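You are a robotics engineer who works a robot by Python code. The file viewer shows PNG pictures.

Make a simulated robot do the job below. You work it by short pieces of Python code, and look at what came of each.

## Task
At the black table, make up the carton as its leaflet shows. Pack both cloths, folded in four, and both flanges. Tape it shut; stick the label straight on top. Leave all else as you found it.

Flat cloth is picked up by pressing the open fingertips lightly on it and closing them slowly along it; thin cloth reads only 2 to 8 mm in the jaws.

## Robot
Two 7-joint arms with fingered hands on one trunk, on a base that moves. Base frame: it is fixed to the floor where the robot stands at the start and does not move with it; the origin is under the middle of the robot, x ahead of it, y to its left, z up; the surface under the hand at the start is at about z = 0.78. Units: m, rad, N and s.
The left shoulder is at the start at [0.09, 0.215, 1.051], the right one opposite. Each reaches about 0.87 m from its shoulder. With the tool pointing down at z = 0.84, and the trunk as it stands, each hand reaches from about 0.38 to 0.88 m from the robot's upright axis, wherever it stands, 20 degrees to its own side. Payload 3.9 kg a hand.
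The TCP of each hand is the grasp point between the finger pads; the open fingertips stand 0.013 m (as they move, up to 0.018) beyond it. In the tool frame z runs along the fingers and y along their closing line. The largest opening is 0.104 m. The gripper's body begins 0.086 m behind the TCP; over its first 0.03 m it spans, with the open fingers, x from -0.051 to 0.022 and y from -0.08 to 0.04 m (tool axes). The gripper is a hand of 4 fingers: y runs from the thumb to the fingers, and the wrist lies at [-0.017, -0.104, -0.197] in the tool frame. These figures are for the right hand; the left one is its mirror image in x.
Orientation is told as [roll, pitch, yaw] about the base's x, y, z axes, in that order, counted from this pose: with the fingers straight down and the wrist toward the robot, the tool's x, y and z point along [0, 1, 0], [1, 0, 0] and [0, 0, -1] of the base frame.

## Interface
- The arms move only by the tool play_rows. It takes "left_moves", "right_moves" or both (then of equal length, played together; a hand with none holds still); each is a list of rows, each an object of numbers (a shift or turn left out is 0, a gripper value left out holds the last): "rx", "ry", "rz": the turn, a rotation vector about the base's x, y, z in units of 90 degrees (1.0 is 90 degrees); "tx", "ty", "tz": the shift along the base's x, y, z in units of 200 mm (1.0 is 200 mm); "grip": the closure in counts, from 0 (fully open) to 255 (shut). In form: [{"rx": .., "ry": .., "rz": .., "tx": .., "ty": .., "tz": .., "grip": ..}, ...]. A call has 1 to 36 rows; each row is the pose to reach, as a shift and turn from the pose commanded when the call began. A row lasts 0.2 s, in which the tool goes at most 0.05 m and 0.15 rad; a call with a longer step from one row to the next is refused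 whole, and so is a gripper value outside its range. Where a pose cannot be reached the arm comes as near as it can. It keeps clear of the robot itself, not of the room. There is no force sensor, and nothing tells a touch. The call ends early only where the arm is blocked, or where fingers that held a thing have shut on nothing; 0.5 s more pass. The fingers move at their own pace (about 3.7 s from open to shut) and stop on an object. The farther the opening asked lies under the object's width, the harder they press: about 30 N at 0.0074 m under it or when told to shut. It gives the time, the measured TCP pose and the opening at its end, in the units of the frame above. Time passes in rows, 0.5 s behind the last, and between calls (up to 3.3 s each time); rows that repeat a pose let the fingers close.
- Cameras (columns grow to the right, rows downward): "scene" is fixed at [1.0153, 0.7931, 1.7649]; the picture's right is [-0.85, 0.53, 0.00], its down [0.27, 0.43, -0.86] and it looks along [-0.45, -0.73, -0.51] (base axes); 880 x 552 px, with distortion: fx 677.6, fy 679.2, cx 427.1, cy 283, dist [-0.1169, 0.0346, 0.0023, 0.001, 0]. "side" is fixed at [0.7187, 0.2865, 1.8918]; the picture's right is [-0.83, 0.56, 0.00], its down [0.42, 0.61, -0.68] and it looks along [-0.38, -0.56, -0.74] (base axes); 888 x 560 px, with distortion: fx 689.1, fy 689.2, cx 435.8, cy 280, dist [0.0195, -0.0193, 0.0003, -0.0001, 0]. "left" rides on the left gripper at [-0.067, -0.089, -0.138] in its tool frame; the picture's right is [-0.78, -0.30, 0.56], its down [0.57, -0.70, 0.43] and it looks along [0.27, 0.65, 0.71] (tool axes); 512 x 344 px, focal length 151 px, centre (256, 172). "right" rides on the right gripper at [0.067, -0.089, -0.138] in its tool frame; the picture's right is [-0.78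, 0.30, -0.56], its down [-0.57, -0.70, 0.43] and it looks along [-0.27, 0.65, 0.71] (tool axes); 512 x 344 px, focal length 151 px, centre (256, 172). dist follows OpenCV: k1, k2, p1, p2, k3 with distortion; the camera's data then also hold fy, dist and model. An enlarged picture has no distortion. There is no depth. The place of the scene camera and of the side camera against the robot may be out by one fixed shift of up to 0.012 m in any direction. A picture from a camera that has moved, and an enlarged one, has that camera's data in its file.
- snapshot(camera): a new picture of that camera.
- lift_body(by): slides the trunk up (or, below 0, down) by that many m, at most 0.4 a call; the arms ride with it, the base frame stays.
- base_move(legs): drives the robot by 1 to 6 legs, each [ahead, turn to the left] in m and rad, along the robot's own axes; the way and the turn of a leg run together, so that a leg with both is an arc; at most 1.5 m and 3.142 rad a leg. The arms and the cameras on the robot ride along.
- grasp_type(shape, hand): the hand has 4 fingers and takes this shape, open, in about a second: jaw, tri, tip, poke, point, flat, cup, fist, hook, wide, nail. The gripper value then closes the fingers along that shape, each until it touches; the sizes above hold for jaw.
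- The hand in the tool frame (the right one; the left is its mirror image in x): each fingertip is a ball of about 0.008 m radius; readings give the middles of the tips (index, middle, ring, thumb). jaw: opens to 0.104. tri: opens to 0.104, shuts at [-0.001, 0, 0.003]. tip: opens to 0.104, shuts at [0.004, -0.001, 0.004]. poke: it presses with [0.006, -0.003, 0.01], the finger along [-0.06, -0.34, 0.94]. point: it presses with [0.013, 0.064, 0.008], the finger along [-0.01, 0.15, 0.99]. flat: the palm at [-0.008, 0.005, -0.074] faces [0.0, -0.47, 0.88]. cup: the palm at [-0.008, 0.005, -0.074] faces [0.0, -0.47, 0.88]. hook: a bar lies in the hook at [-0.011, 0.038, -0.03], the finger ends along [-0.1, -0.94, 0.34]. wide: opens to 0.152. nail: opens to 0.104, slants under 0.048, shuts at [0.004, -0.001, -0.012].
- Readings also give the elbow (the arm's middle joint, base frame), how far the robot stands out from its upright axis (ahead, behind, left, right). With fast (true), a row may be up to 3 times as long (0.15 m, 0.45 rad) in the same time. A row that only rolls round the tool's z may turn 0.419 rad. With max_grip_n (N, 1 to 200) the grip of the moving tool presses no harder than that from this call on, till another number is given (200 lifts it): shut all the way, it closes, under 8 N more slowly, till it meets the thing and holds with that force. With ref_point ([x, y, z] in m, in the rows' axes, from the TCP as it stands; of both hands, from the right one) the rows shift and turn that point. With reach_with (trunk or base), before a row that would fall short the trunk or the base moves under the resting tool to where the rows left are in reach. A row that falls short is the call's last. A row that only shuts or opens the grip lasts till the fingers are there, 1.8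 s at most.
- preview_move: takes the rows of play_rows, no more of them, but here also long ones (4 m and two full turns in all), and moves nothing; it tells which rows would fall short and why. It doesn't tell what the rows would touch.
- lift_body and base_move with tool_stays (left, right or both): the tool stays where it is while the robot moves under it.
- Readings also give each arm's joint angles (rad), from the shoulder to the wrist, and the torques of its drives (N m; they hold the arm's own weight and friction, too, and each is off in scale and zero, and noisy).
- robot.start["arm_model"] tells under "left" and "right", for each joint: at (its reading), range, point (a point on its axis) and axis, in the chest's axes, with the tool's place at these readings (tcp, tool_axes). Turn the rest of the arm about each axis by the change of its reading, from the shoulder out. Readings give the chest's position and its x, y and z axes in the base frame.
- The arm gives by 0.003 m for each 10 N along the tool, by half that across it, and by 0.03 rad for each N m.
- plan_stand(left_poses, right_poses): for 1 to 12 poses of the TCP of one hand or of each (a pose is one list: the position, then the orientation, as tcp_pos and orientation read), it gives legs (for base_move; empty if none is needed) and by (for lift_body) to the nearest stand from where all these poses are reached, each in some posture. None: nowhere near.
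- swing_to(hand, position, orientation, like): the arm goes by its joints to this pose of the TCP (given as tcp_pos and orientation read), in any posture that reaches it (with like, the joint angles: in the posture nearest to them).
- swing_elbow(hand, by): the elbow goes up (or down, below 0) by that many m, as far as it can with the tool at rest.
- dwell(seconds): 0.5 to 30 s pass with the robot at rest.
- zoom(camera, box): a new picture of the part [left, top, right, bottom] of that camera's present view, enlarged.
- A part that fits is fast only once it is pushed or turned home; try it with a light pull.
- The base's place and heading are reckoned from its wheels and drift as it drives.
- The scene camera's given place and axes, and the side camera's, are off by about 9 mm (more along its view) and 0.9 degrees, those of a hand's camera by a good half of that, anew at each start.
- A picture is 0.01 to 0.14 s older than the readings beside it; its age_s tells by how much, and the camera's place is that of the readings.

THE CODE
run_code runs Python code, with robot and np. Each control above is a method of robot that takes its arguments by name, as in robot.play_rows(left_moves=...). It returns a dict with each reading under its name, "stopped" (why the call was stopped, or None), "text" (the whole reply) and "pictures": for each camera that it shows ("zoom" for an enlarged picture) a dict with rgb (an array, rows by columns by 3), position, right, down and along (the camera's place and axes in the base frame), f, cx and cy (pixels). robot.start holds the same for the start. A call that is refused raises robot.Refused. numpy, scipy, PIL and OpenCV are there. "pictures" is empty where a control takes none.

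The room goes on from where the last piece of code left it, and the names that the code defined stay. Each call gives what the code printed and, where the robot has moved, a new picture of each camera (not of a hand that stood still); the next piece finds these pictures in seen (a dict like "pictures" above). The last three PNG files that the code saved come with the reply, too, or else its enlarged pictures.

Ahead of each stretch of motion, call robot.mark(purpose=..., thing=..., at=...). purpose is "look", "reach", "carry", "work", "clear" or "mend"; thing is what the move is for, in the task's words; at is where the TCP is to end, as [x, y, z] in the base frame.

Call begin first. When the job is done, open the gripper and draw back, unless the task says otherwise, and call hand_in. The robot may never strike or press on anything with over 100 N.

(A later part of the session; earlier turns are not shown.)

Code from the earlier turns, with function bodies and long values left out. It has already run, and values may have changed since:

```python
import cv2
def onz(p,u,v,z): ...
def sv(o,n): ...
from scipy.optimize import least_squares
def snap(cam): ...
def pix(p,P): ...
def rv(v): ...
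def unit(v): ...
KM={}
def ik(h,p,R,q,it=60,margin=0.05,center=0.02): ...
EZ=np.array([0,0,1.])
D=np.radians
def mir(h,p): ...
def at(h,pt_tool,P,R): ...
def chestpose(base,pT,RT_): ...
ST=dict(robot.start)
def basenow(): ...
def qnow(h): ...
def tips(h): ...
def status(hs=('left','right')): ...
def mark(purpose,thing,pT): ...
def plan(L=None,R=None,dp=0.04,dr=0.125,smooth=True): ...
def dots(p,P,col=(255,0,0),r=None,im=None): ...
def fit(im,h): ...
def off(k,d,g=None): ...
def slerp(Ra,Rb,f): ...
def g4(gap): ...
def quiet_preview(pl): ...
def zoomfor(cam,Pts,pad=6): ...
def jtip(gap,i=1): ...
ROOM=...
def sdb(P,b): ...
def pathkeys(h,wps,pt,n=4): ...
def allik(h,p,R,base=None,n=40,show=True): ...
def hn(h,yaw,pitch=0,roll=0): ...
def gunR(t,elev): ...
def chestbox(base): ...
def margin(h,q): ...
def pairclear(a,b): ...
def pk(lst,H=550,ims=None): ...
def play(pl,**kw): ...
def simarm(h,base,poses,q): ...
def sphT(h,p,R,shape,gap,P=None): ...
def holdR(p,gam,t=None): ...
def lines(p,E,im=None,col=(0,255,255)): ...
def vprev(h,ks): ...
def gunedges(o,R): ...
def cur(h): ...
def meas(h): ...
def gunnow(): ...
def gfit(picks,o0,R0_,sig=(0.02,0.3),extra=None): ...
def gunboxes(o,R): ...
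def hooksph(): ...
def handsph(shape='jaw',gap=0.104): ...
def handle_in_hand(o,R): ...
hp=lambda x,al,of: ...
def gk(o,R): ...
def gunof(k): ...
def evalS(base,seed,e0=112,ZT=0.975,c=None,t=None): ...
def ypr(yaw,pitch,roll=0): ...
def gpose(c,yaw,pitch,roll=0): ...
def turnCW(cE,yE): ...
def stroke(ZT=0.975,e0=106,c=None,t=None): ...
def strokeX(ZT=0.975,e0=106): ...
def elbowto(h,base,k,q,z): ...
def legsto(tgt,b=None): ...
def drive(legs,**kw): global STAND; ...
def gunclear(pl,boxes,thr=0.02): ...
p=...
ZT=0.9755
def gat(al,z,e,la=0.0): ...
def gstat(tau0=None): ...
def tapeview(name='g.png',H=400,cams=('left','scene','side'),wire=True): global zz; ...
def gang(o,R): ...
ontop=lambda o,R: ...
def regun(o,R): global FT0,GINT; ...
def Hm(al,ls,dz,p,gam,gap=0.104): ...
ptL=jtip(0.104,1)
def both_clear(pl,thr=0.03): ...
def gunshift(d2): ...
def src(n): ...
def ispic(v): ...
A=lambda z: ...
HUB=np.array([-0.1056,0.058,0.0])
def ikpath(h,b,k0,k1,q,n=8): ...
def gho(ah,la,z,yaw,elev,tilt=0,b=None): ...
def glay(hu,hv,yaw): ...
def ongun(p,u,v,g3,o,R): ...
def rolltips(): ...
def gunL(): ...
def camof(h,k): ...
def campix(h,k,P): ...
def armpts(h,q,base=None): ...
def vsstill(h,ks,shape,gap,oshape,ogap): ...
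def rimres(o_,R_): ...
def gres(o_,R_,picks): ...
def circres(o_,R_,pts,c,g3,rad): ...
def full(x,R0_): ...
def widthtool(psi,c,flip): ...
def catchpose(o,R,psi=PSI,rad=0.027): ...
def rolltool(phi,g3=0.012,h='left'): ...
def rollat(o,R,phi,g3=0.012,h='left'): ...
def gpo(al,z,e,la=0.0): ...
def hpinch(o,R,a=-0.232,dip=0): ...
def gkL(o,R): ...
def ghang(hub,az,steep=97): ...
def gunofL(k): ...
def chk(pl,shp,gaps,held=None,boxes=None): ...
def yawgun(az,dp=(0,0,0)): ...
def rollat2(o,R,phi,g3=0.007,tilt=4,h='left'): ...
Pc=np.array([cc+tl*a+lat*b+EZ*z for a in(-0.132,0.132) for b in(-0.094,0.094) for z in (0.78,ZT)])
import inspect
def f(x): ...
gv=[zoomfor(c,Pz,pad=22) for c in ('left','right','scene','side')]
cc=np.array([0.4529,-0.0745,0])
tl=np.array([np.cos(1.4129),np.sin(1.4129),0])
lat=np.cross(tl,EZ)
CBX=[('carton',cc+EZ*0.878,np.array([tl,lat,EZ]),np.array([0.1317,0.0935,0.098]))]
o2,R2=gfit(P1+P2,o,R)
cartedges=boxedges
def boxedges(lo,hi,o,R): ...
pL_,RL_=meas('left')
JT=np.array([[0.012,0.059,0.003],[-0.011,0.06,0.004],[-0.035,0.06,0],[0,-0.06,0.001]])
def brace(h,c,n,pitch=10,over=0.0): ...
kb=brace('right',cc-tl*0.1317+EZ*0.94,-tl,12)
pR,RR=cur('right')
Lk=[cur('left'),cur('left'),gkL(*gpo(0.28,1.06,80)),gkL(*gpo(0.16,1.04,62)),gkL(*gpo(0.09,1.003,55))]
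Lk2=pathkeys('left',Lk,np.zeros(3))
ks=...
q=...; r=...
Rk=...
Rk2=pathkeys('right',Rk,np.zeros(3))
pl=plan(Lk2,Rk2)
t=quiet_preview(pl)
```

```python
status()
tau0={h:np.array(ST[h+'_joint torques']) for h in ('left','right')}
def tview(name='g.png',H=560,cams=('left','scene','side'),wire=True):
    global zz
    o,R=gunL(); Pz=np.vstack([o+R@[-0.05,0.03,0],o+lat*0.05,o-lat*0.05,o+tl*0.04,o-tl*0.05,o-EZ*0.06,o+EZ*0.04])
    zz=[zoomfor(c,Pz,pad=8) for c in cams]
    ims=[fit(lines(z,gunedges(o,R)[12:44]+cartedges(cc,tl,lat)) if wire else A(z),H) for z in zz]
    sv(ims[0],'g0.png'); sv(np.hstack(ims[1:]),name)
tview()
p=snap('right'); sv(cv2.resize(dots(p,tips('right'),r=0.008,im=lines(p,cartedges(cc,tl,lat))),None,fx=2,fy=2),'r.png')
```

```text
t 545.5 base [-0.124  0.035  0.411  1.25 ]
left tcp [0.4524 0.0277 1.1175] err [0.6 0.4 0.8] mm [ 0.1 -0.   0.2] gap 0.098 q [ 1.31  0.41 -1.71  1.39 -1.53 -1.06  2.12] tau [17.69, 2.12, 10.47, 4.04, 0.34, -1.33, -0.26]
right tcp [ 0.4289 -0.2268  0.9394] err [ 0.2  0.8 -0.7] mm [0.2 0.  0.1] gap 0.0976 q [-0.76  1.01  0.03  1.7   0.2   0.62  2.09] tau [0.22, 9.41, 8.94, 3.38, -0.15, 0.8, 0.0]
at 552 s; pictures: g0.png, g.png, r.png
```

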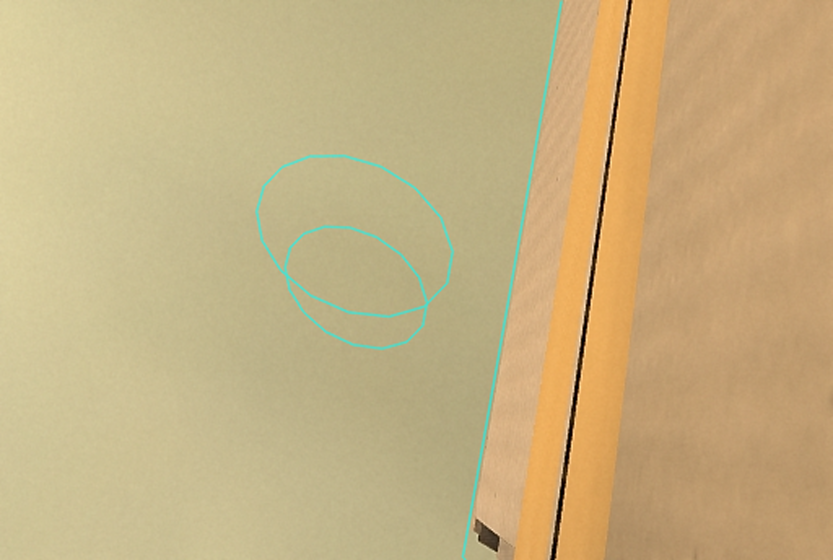

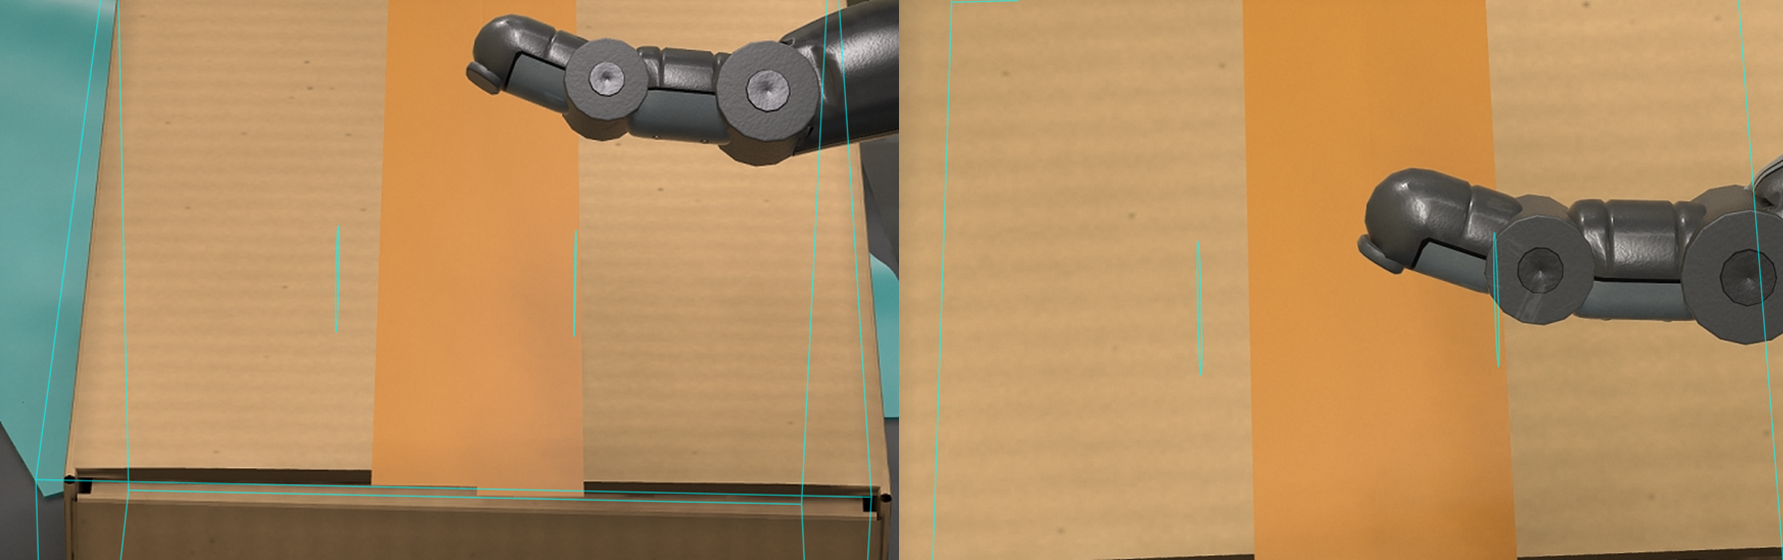

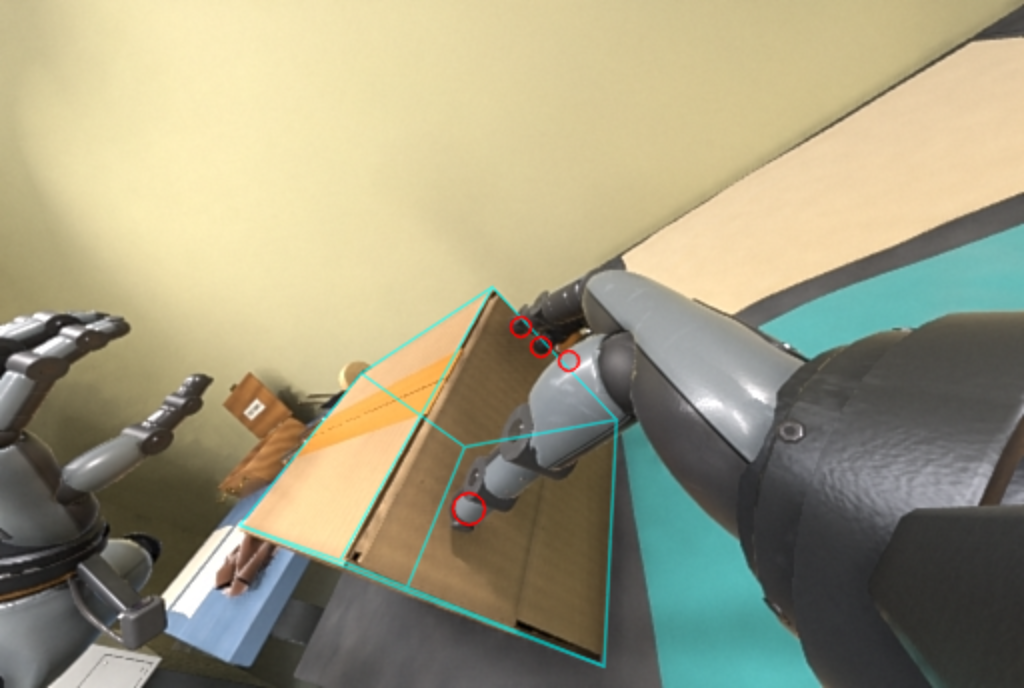

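```python
ps={c:snap(c) for c in ('scene','side','left','right')}
sv(np.hstack([A(ps['scene']),A(ps['side'])[:552]]),'a.png')
sv(np.hstack([cv2.resize(A(ps[c]),None,fx=1.9,fy=1.9,interpolation=cv2.INTER_CUBIC) for c in ('left','right')]),'b.png')
```

```text
at 555 s; pictures: a.png, b.png
```

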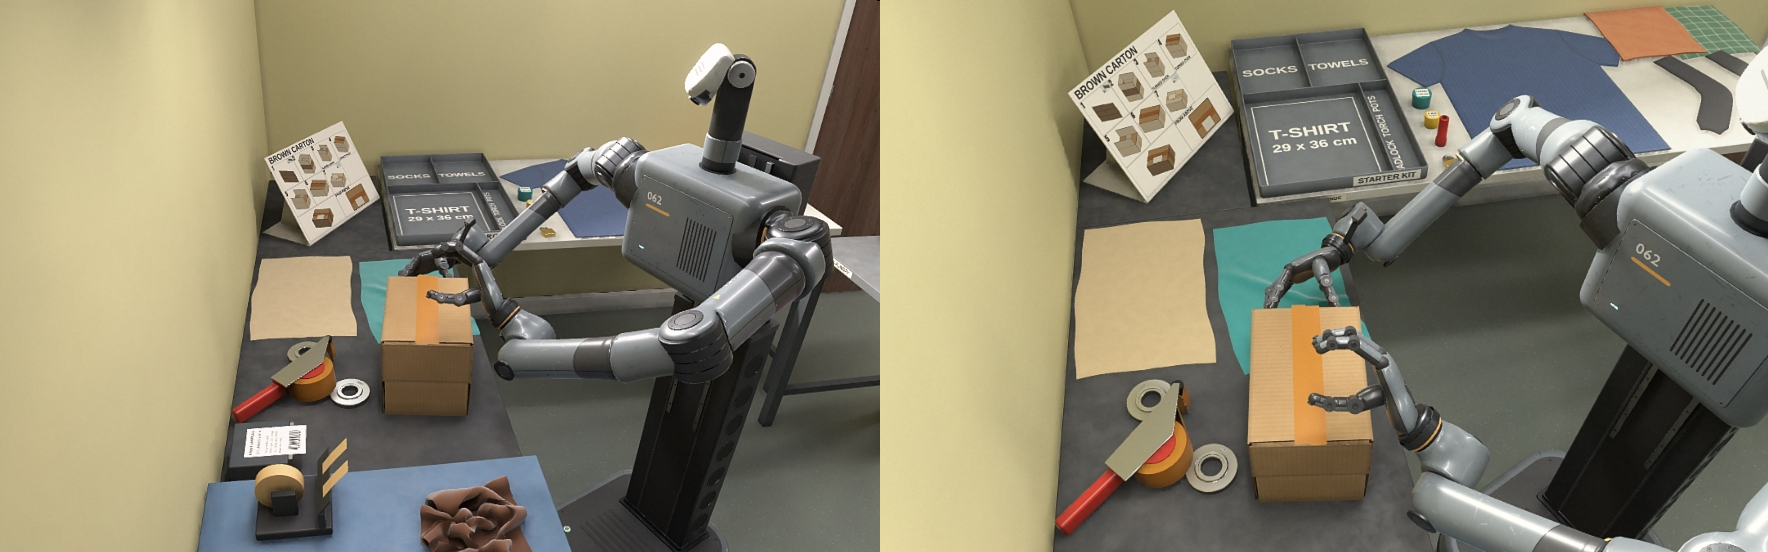

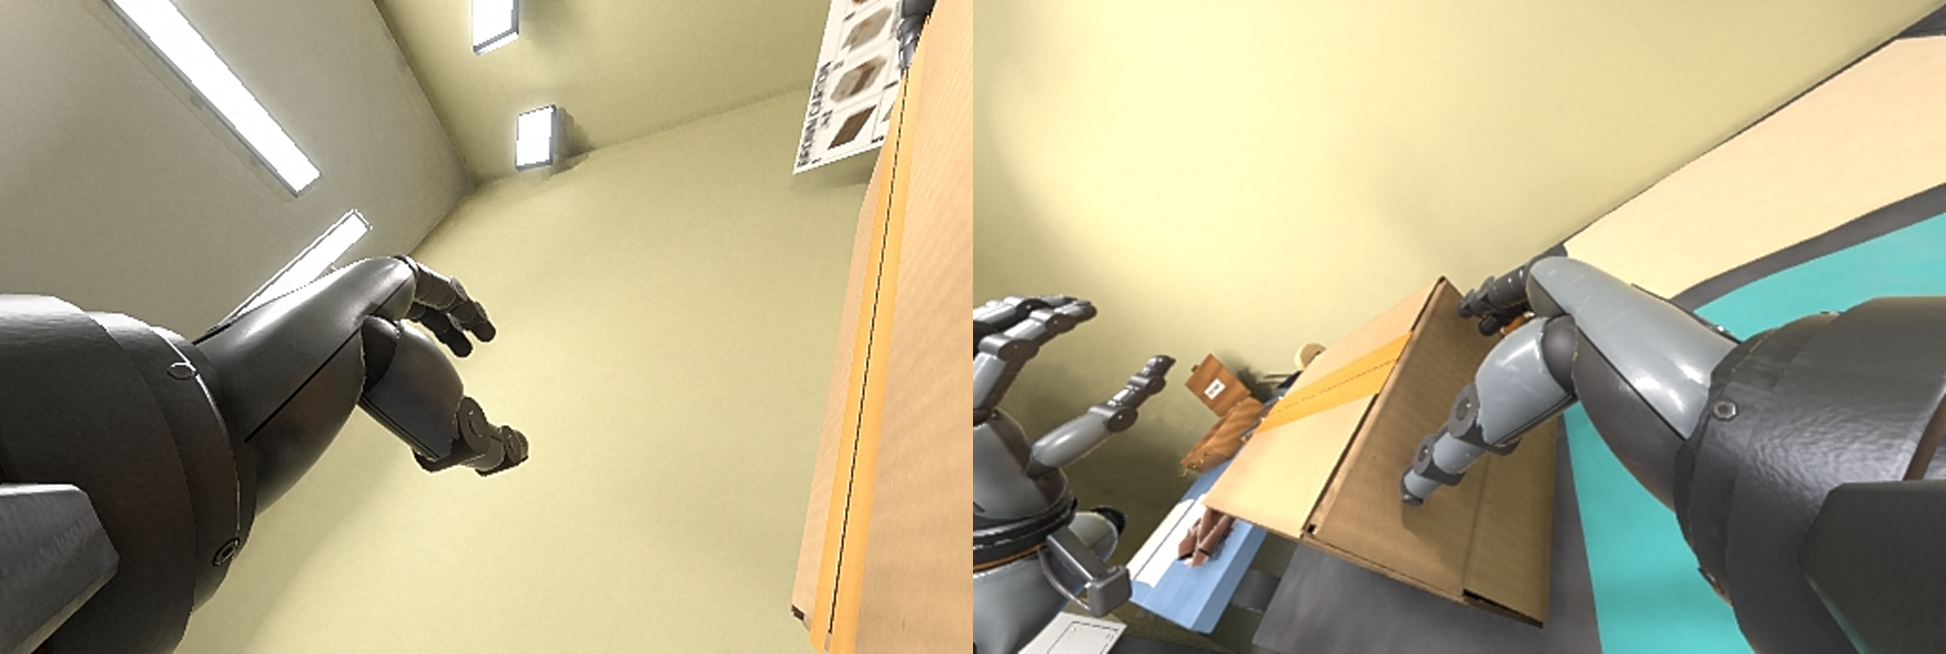

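```python
print(list(seen.keys()))
Pg=np.array([[0.6,-0.24,0.78],[0.89,-0.24,0.78],[0.6,0.14,0.78],[0.89,0.14,0.84]])
zs=zoomfor('scene',Pg,pad=4); zd=zoomfor('side',Pg,pad=4)
sv(fit(A(zs),1000),'a.png'); sv(fit(A(zd),1000),'b.png')
sv(np.hstack([cv2.resize(np.asarray(seen['left']['rgb']).astype('uint8')[100:330,140:440],None,fx=3.2,fy=3.2,interpolation=cv2.INTER_CUBIC),cv2.resize(np.asarray(seen['side']['rgb']).astype('uint8')[290:520,330:630],None,fx=3.2,fy=3.2,interpolation=cv2.INTER_CUBIC)]),'c.png')
```

```text
['scene', 'right', 'left', 'side']
at 559 s; pictures: a.png, b.png, c.png
```

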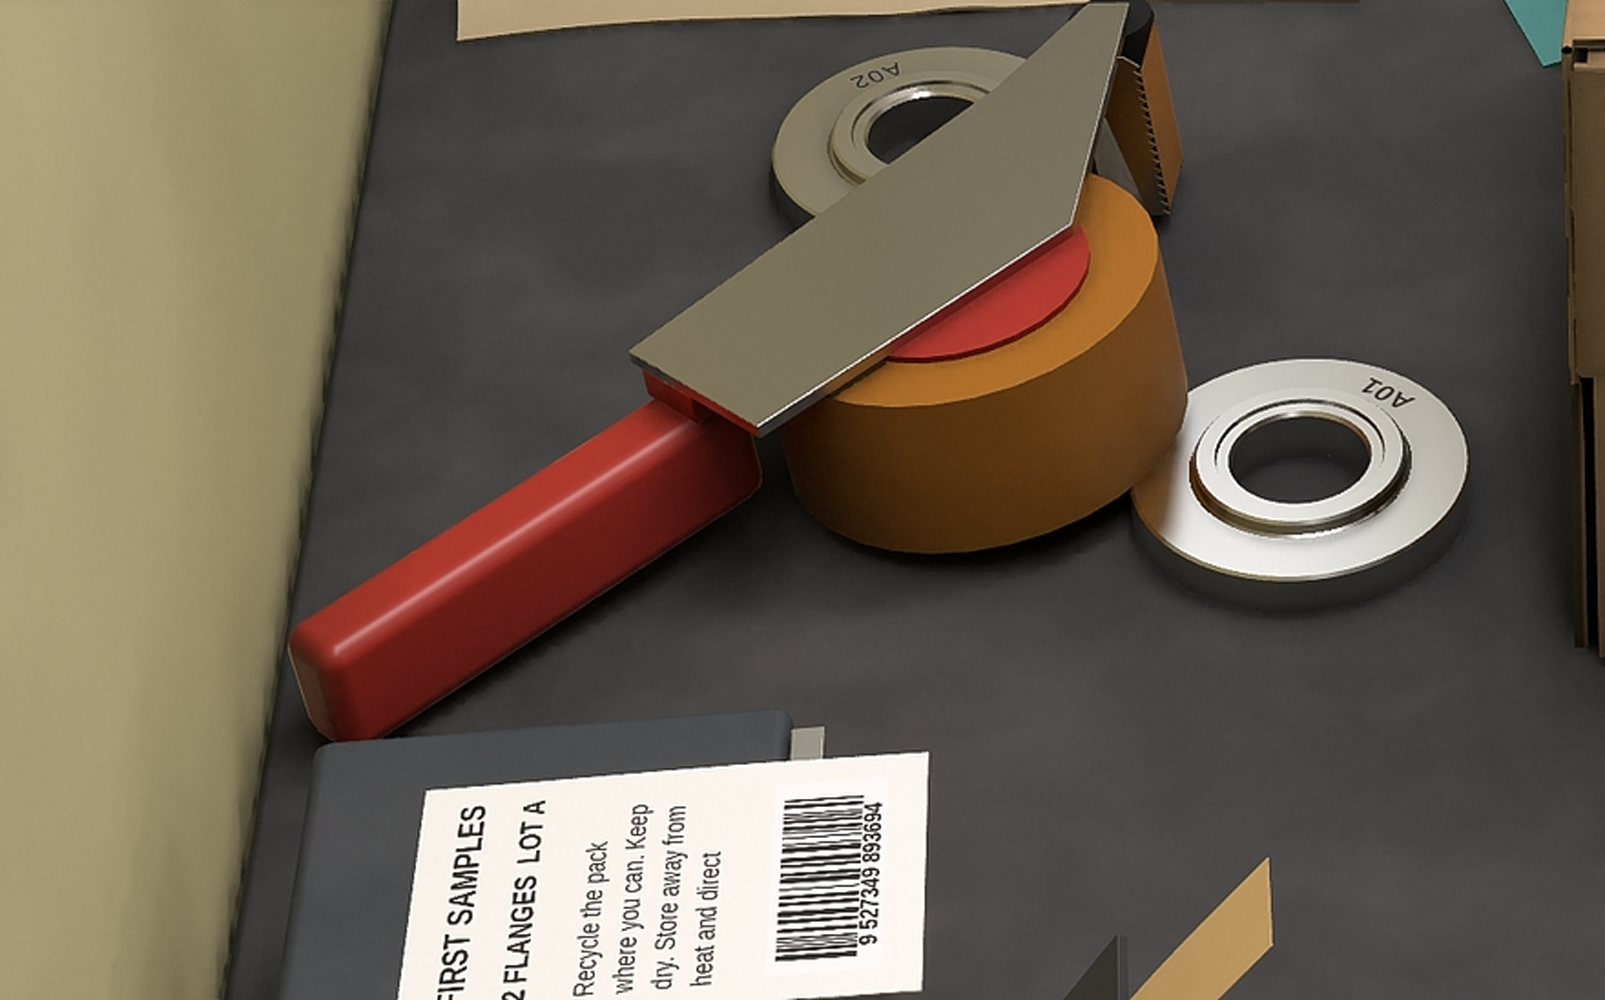

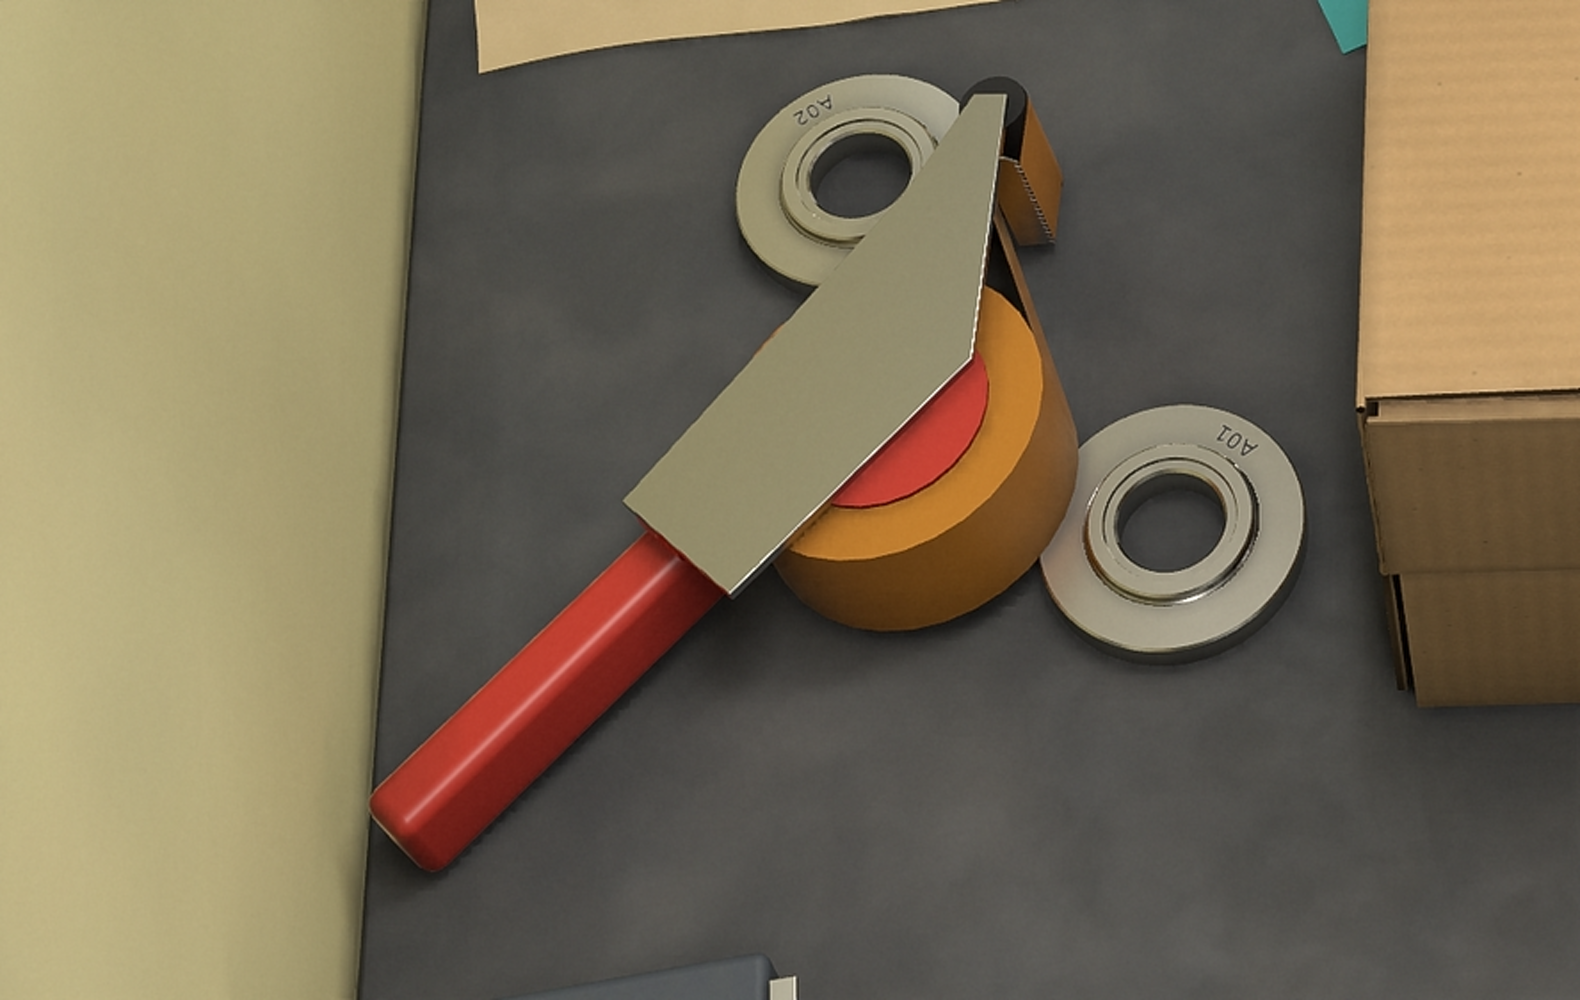

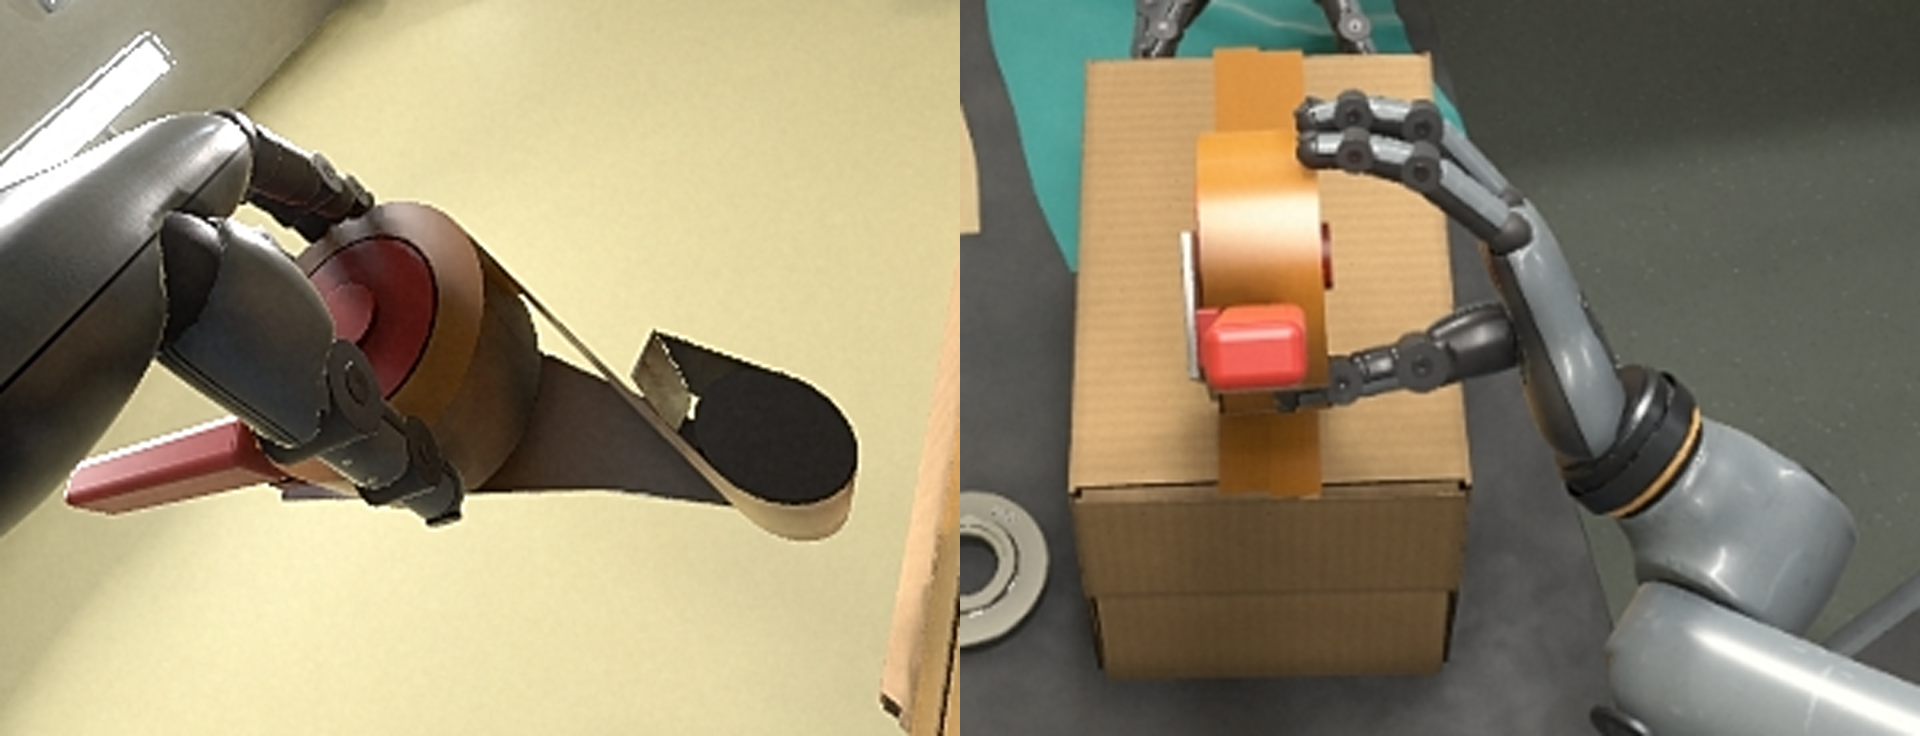

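```python
print('ptL',ptL)
names=['pL','pT','kink','n1','n2','bladeF','bladeN']
S_=[(629,351),(758,432),(1073,222),(1128,3),(1093,3),(1137,62),(1168,212)]
D_=[(624,501),(728,594),(972,357),(1006,95),(974,95),(1016,160),(1054,243)]
PT={}
for n,a,b in zip(names,S_,D_):
    pa=pk([a+(n,)],1000,(zs,))[0]; pb=pk([b+(n,)],1000,(zd,))[0]
    f=lambda P:np.r_[np.ravel(pix(zs,P[None]))-pa[1:3],np.ravel(pix(zd,P[None]))-pb[1:3]]
    s=least_squares(f,[0.75,0,0.83]); PT[n]=s.x; print(n,np.round(s.x,4),np.round(s.fun,1))
```

```text
ptL [-0.011  0.06   0.004]
pL [ 0.798  -0.0515  0.8327] [ 0.4  0.1 -0.5 -0.1]
pT [ 0.7636 -0.0104  0.8362] [-0.6 -0.1  0.7  0.1]
kink [ 0.6828 -0.0753  0.8456] [-0. -0.  0.  0.]
n1 [ 0.6667 -0.1796  0.8412] [ 0.2  0.  -0.2 -0. ]
n2 [ 0.677  -0.1819  0.8405] [-0.9 -0.1  1.1  0.1]
bladeF [ 0.6648 -0.1529  0.8399] [ 0.1  0.  -0.1 -0. ]
bladeN [ 0.6591 -0.1491  0.79  ] [ 0.3  0.  -0.4 -0. ]
at 559 s; pictures: none, as the robot has not moved
```

```python
picks=[]
for n,a,b in zip(names,S_,D_):
    key={'pL':(-0.18,0.0165,-0.0295),'pT':(-0.179,0.0705,-0.0295),'bladeF':(-0.0119,0.0266,-0.024),'bladeN':(-0.0119,0.0266,0.026)}.get(n)
    if key: picks+=pk([a+(key,)],1000,(zs,))+pk([b+(key,)],1000,(zd,))
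picks+=pk([(994,103,(0,0,-0.026))],1000,(zd,))
g1=unit(PT['kink']-PT['pT']); g3=-unit(np.cross(PT['kink']-PT['pT'],PT['pL']-PT['pT'])); g3*=-np.sign(g3[2]); R0g=np.stack([g1,np.cross(g3,g1),g3],1)
og,Rg=gfit(picks,np.array([0.67,-0.175,0.81]),R0g,sig=(0.05,0.5)); print(og,Rg, 'az g1',np.degrees(np.arctan2(Rg[1,0],Rg[0,0])))
for n in PT: print(n,np.round(Rg.T@(PT[n]-og),4))
print('tail',og+Rg@[-0.293,0.026,0],'hub',og+Rg@HUB)
sv(fit(lines(zd,gunedges(og,Rg)),1000),'b.png'); sv(fit(lines(zs,gunedges(og,Rg)),1000),'a.png')
p1=pk([(1172,526,'')],1000,(zd,))[0]; p2=pk([(861,174,'')],1000,(zd,))[0]
print('f1',onz(zd,p1[1],p1[2],0.794),'f2',onz(zd,p2[1],p2[2],0.794))
zc=zoomfor('side',Pc,pad=10); sv(fit(lines(zc,cartedges(cc,tl,lat)),900),'c.png')
```

```text
res [-0.8  0.6 -1.3  1.   0.  -1.2  0.7 -0.4  1.1  1.7  1.2  1.7  0.4 -0.4 -0.  -1.1 -1.7 -1.4]
[ 0.6696 -0.1791  0.8137] [[-0.7589 -0.6432 -0.1019]
 [-0.6481  0.7612  0.0229]
 [ 0.0629  0.0834 -0.9945]] az g1 -139.50138395422377
pL [-0.1789  0.0162 -0.0291]
pT [-0.1792  0.0698 -0.0281]
kink [-0.0752  0.0732 -0.0307]
n1 [ 0.0043  0.0038 -0.0271]
n2 [-0.0021 -0.0046 -0.0275]
bladeF [-0.0117  0.0252 -0.025 ]
bladeN [-0.0129  0.0276  0.0253]
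tail [0.8753 0.0306 0.7974] hub [ 0.7125 -0.0665  0.8119]
f1 [ 0.6268 -0.0299  0.794 ] f2 [ 0.7249 -0.1882  0.794 ]
at 561 s; pictures: b.png, a.png, c.png
```

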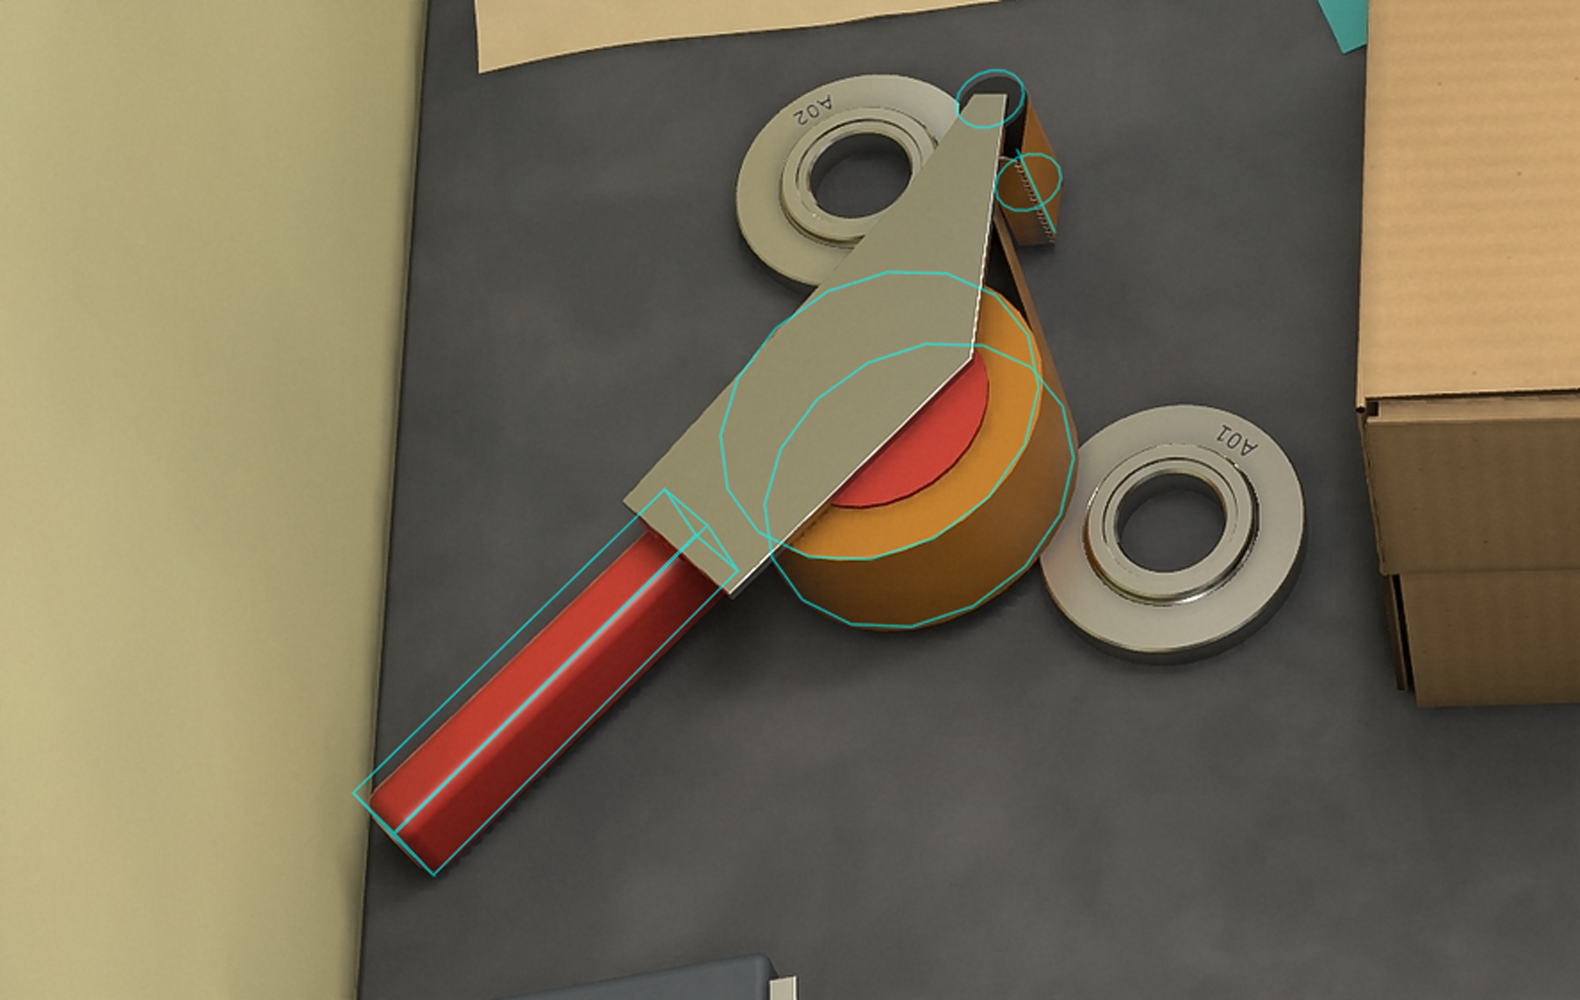

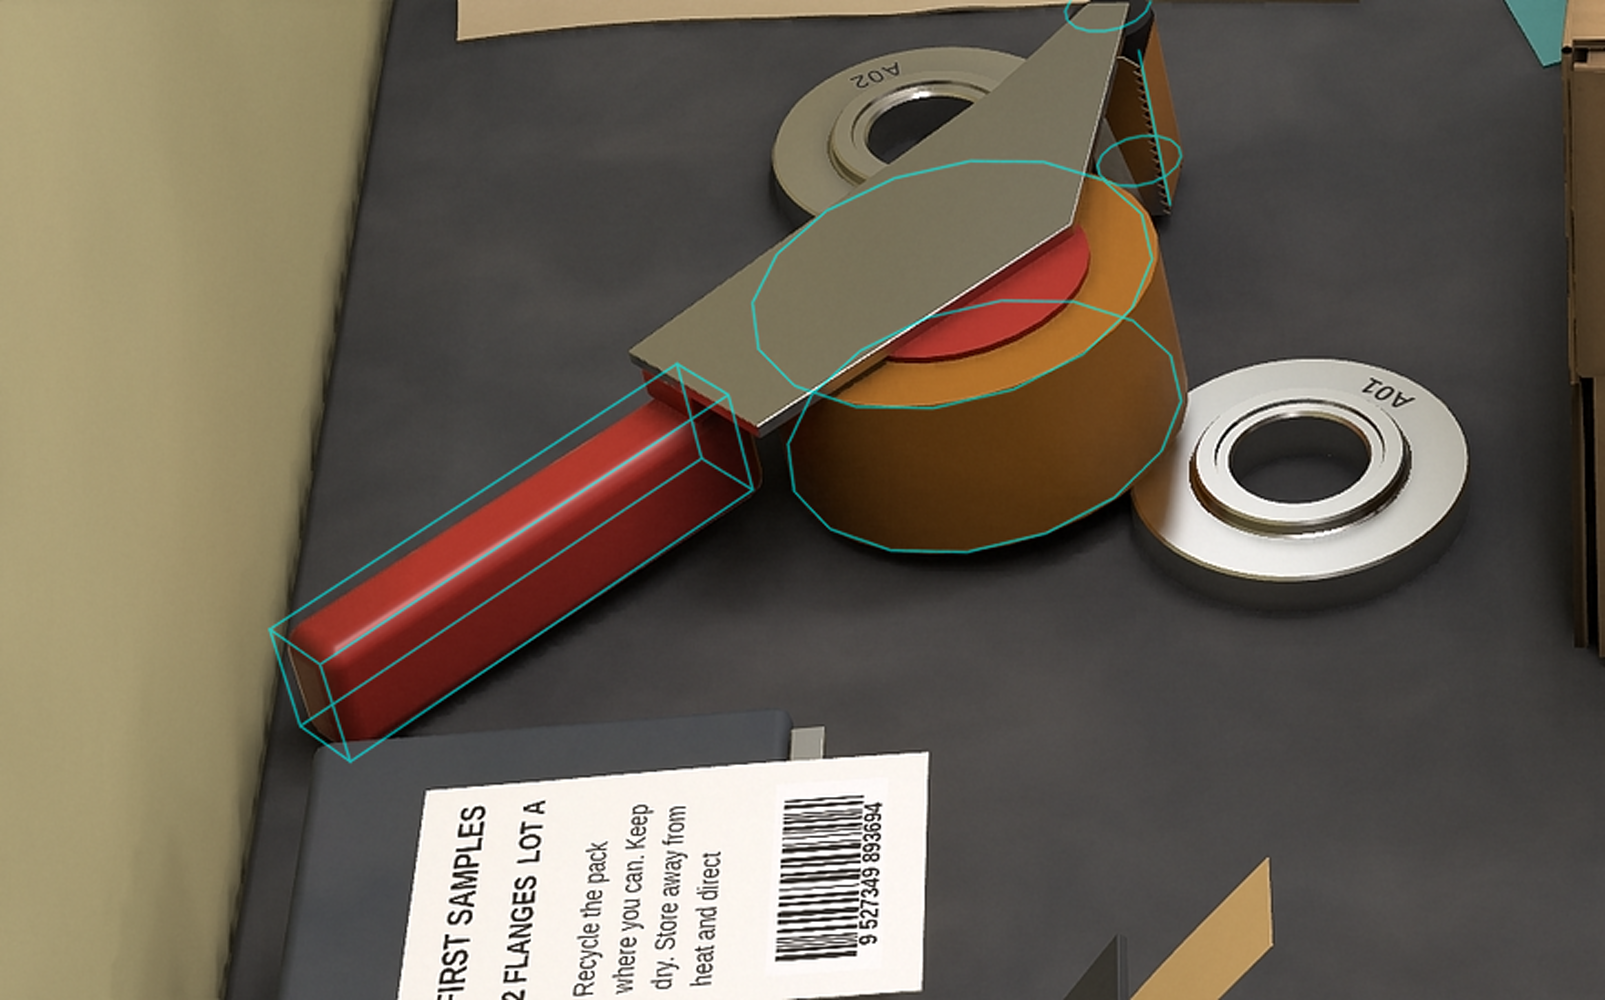

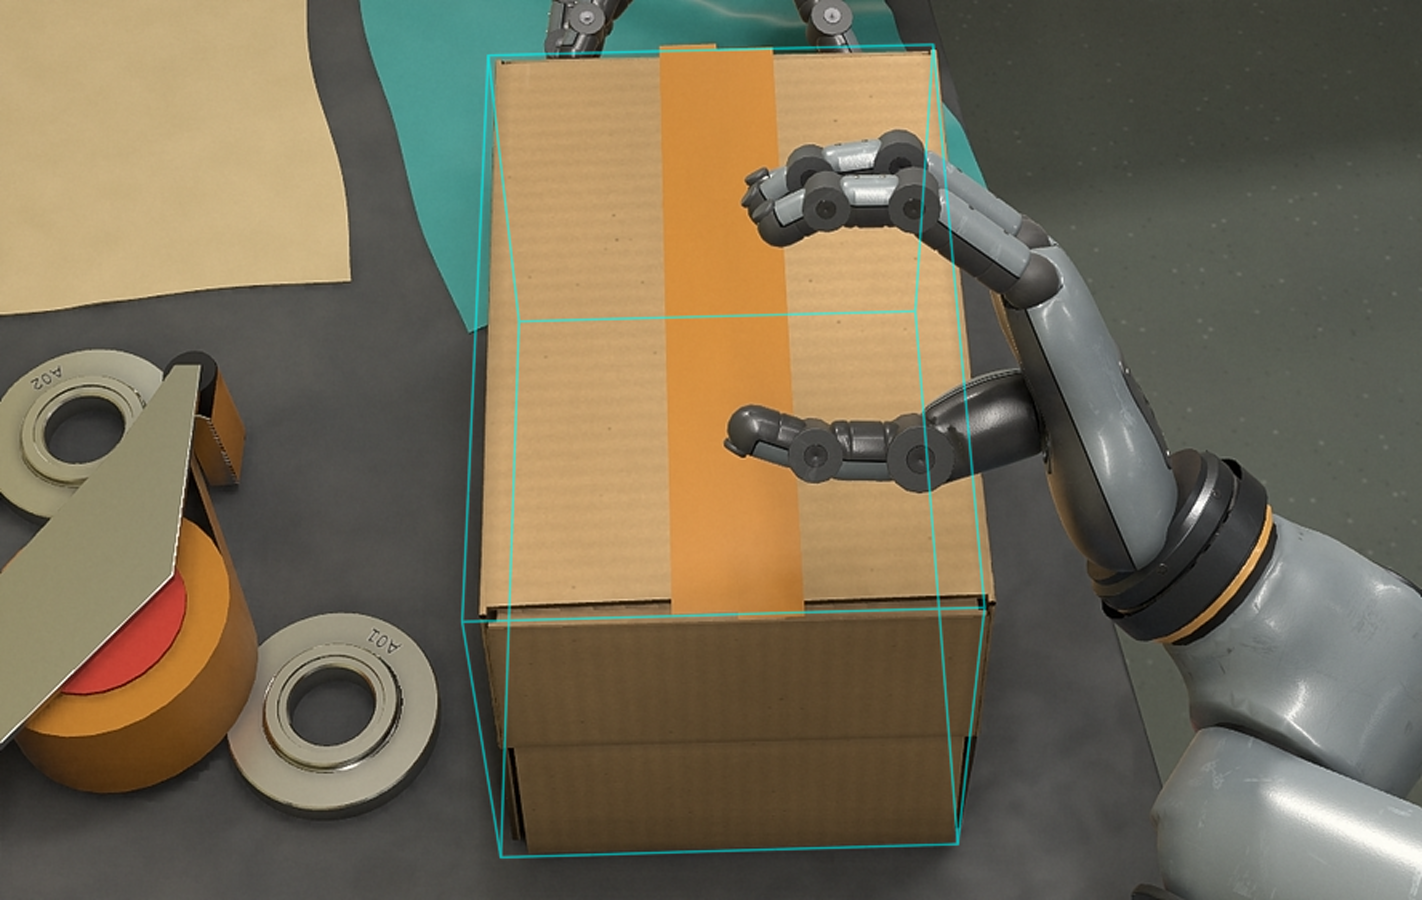

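```python
print(ST['stands out'],ST['trunk travel left (down, up)'])
def fitcart(pkc):
    def f(x):
        t=np.array([np.cos(x[2]),np.sin(x[2]),0]); l=np.cross(t,EZ); r=[]
        for p,u,v,(a,b) in pkc:
            P=np.r_[x[:2],0]+(t*a*0.125+l*b*0.0935+EZ*ZT if abs(a)==1 else t*0.1317*np.sign(a)+l*b*0.0868+EZ*0.7835)
            uu,vv=pix(p,P[None]); sc=((P-p['position'])@p['along'])/p['f']*1000; r+=[(uu[0]-u)*sc,(vv[0]-v)*sc]
        return r
    s=least_squares(f,[cc[0],cc[1],np.arctan2(tl[1],tl[0])]); print(s.x,np.degrees(s.x[2]),np.round(s.fun,1)); return s.x
def setcart(x):
    global cc,tl,lat,CBX
    cc=np.array([x[0],x[1],0]); tl=np.array([np.cos(x[2]),np.sin(x[2]),0]); lat=np.cross(tl,EZ)
    CBX=[('carton',cc+EZ*(0.78+ZT)/2,np.array([tl,lat,EZ]),np.array([0.1317,0.0935,(ZT-0.78)/2]))]
setcart(fitcart(pk([(497,61,(-1,1)),(933,50,(-1,-1)),(480,609,(1,1)),(995,599,(1,-1)),(528,853,(2,1)),(955,842,(2,-1))],900,(zc,))))
def wtool(psi,c):
    """left jaw across the width, thumb on the plate: tool pose in the gun frame"""
    p,R=widthtool(psi,c,1); p[2]=-0.001; return p,R
def wk(o,R,psi,c): p_,R_=wtool(psi,c); return (o+R@p_,R@R_)
# hand against gun
for psi,c in [(125,(-0.1175,0.0615)),(130,(-0.1175,0.0615)),(120,(-0.115,0.062)),(135,(-0.12,0.06))]:
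    k=wk(np.zeros(3),np.eye(3),psi,c)
    for gap in (0.056,0.09):
        Cs,r,N=sphT('left',*k,'jaw',gap); d=np.hypot(Cs[:,0]-HUB[0],Cs[:,1]-HUB[1])-0.053; e=np.abs(Cs[:,2])-0.025
        dr=np.hypot(np.maximum(d,0),np.maximum(e,0))+np.minimum(np.maximum(d,e),0)-r
        dh=sdb(Cs,gunboxes(np.zeros(3),np.eye(3))[0])-r; dp=sdb(Cs,gunboxes(np.zeros(3),np.eye(3))[2])-r
        print(psi,gap,'roll',[(N[i],round(dr[i]*1000)) for i in np.argsort(dr)[:6]],'handle',N[dh.argmin()],round(dh.min()*1000),'plate',[(N[i],round(dp[i]*1000)) for i in np.argsort(dp)[:3]])
```

```text
[0.56, 0.24, 0.32, 0.62] [-0.704, 0.236]
[ 0.4492 -0.0736  1.4205] 81.3909228246117 [-1.2  3.3  3.2  2.3 -1.5 -0.9  0.3 -3.7  0.   0.6 -0.8 -1.2]
125 0.056 roll [('f0', 1), ('f1', 2), ('f2', 2), ('f0', 4), ('th', 4), ('f2', 5)] handle f0 41 plate [('th', -1), ('th', 3), ('th', 7)]
125 0.09 roll [('f1', 13), ('f0', 15), ('f0', 16), ('f0', 17), ('f2', 17), ('f2', 17)] handle f0 47 plate [('th', 16), ('th', 16), ('th', 17)]
130 0.056 roll [('f0', 1), ('f1', 2), ('f2', 2), ('f0', 4), ('th', 4), ('f2', 5)] handle f0 40 plate [('th', -1), ('th', 3), ('th', 7)]
130 0.09 roll [('f1', 14), ('f0', 15), ('f0', 16), ('f0', 17), ('f2', 17), ('f2', 17)] handle f0 46 plate [('th', 16), ('th', 16), ('th', 17)]
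120 0.056 roll [('f0', 1), ('f1', 2), ('f2', 2), ('f0', 4), ('th', 4), ('f2', 5)] handle f0 44 plate [('th', -1), ('th', 3), ('th', 8)]
120 0.09 roll [('f1', 12), ('f0', 13), ('f0', 16), ('f0', 17), ('f2', 17), ('f0', 17)] handle f0 50 plate [('th', 16), ('th', 16), ('th', 17)]
135 0.056 roll [('f0', 1), ('f1', 2), ('f2', 2), ('f0', 4), ('th', 4), ('f2', 5)] handle f0 37 plate [('th', -1), ('th', 3), ('th', 7)]
135 0.09 roll [('f1', 15), ('f0', 16), ('f0', 16), ('f0', 17), ('f2', 17), ('f2', 17)] handle f0 43 plate [('th', 16), ('th', 16), ('th', 17)]
at 561 s; pictures: none, as the robot has not moved
```

```python
for psi,c in [(125,(-0.105,0.052)),(125,(-0.10,0.045)),(130,(-0.10,0.04))]:
    k=wk(np.zeros(3),np.eye(3),psi,c); Cs,r,N=sphT('left',*k,'jaw',0.056); d=np.hypot(Cs[:,0]-HUB[0],Cs[:,1]-HUB[1])-0.053; e=np.abs(Cs[:,2])-0.025
    dr=np.hypot(np.maximum(d,0),np.maximum(e,0))+np.minimum(np.maximum(d,e),0)-r
    print(psi,c,{n:round(min(dr[i] for i in range(len(N)) if N[i]==n and (Cs[i]-k[0])@k[1][:,2]<-0.03)*1000) for n in set(N)})
def gp2(c,t,al,z,e): return c+t*al+EZ*z,gunR(t,e)
def lowhold(c,t_l,al,ls=0.066,dz=-0.019,p=25,gam=35,gap=0.104,h='right',zt=None):
    la=np.cross(t_l,EZ); R=holdR(p,-gam if h=='right' else gam,t_l)
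    return at(h,jtip(gap),c+t_l*al-la*ls+EZ*((ZT if zt is None else zt)+0.008+dz),R)+(g4(gap),)
def evalpath(base,Lp,Rp,qL,qR,guns=None,boxes=(),gaps=(0.056,0.1),show=False):
    rl=simarm('left',base,[k[:2] for k in Lp],qL); rr=simarm('right',base,[k[:2] for k in Rp],qR)
    SL=[sphT('left',*k[:2],'jaw',gaps[0],r[3]) for k,r in zip(Lp,rl)]; SR=[sphT('right',*k[:2],'jaw',gaps[1],r[3]) for k,r in zip(Rp,rr)]
    out=dict(ik=max(r[1] for r in rl+rr),mL=min(margin('left',r[0]) for r in rl),mR=min(margin('right',r[0]) for r in rr),arms=min(pairclear(a,b)[0] for a,b in zip(SL,SR)),
      q4=min(r[0][3] for r in rl+rr))
    if guns: out['gunR']=min((sdb(s[0],b)-s[1]).min() for g,s in zip(guns,SR) for b in gunboxes(*g))
    bx=list(boxes)+ROOM
    out['boxL']=min(((sdb(s[0],b)-s[1]).min(),b[0]) for s in SL for b in bx); out['boxR']=min(((sdb(s[0],b)-s[1]).min(),b[0]) for s in SR for b in ROOM)
    out['chest']=min((sdb(s[0][:-4],b)-s[1][:-4]).min() for s in SL+SR for b in chestbox(base))
    if show:
        for a,b,s,t in zip(rl,rr,SL,SR): print(np.round(a[0],1),np.round(b[0],1),'%.3f'%pairclear(s,t)[0],pairclear(s,t)[1:])
    return out
def fmt(o): return ' '.join('%s %s'%(k,('%.3f'%v if not isinstance(v,tuple) else '%.3f:%s'%v)) for k,v in o.items())
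ROOM=[b for b in ROOM if b[0]!='brown']+[('brown',np.array([0.445,0.45,0.875]),np.eye(3),np.array([0.09,0.12,0.025]))]
STK2=[(-0.16,0.915,142),(-0.144,0.915,142),(-0.144,0.945,142),(-0.144,0.975,135),(-0.132,0.988,115),(-0.09,0.988,98),(-0.04,0.988,85),(0.02,0.988,72),(0.08,0.988,58),(0.132,0.988,42),(0.144,0.975,20),(0.144,0.945,3),(0.144,0.915,-5)]
PSI2,CW=125,(-0.112,0.058)
res=[]
for th in (110,120):
  t_l=np.array([np.cos(D(th)),np.sin(D(th)),0]); la=np.cross(t_l,EZ); c=np.array([0.455,-0.06,0]); guns=[gp2(c,-t_l,*x) for x in STK2]; Lp=[wk(*g,PSI2,CW) for g in guns]; Rp=[lowhold(c,t_l,-0.02)]*len(Lp)
  bx=[('carton',c+EZ*0.878,np.array([t_l,la,EZ]),np.array([0.1317,0.0935,0.098]))]
  for d in (0.52,0.6):
    for s_ in (-0.22,-0.12,-0.02):
      for hd in (-15,0):
        for cz in (1.2,1.3):
            p=c-la*d+t_l*s_; base=(p[0],p[1],D(th-90+hd),cz)
            qL=ik('left',*chestpose(base,*Lp[0]),np.array([0.0,0.8,0,1.5,0,0.3,-2.0]),it=80)[0]; qR=ik('right',*chestpose(base,*Rp[0][:2]),np.array([0.0,0.8,0,1.5,0,0.3,2.0]),it=80)[0]
            o_=evalpath(base,Lp,Rp,qL,qR,guns,bx)
            if o_['ik']<0.002: res.append((th,d,s_,hd,cz,o_)); print(th,d,s_,hd,cz,fmt(o_))
print(allik('left',*Lp[0],base=base,n=20) and '',allik('right',*Rp[0][:2],base=base,n=20) and '')
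```

```text
125 (-0.105, 0.052) {'palm': 10, 'f1': 1, 'base': 54, 'th': 11, 'rod': 113, 'cam': 99, 'f0': -1, 'f2': 6}
125 (-0.1, 0.045) {'palm': 2, 'f1': -5, 'base': 47, 'th': 7, 'rod': 105, 'cam': 93, 'f0': -3, 'f2': 0}
130 (-0.1, 0.04) {'palm': -2, 'f1': -9, 'base': 43, 'th': 5, 'rod': 103, 'cam': 92, 'f0': -5, 'f2': -2}
  m 0.80 [-0.12  0.42 -0.78  1.71  0.55  0.47 -0.33] elbow [ 0.15 -0.63  1.03]
  m 0.66 [ 0.91  0.76 -1.9   1.82  1.81  1.3  -0.77] elbow [ 0.39 -0.55  1.17]
  m 0.44 [-0.28  0.04 -0.45  1.51 -0.48  0.58  0.39] elbow [ 0.07 -0.56  1.01]
  m 0.27 [-0.35 -0.13 -0.13  1.78  1.9  -0.69 -2.01] elbow [ 0.04 -0.53  1.02]
  m 0.22 [ 0.47  0.77 -1.35  1.45 -1.9  -0.94  2.78] elbow [ 0.32 -0.61  1.11]
[]
at 561 s; pictures: none, as the robot has not moved
```

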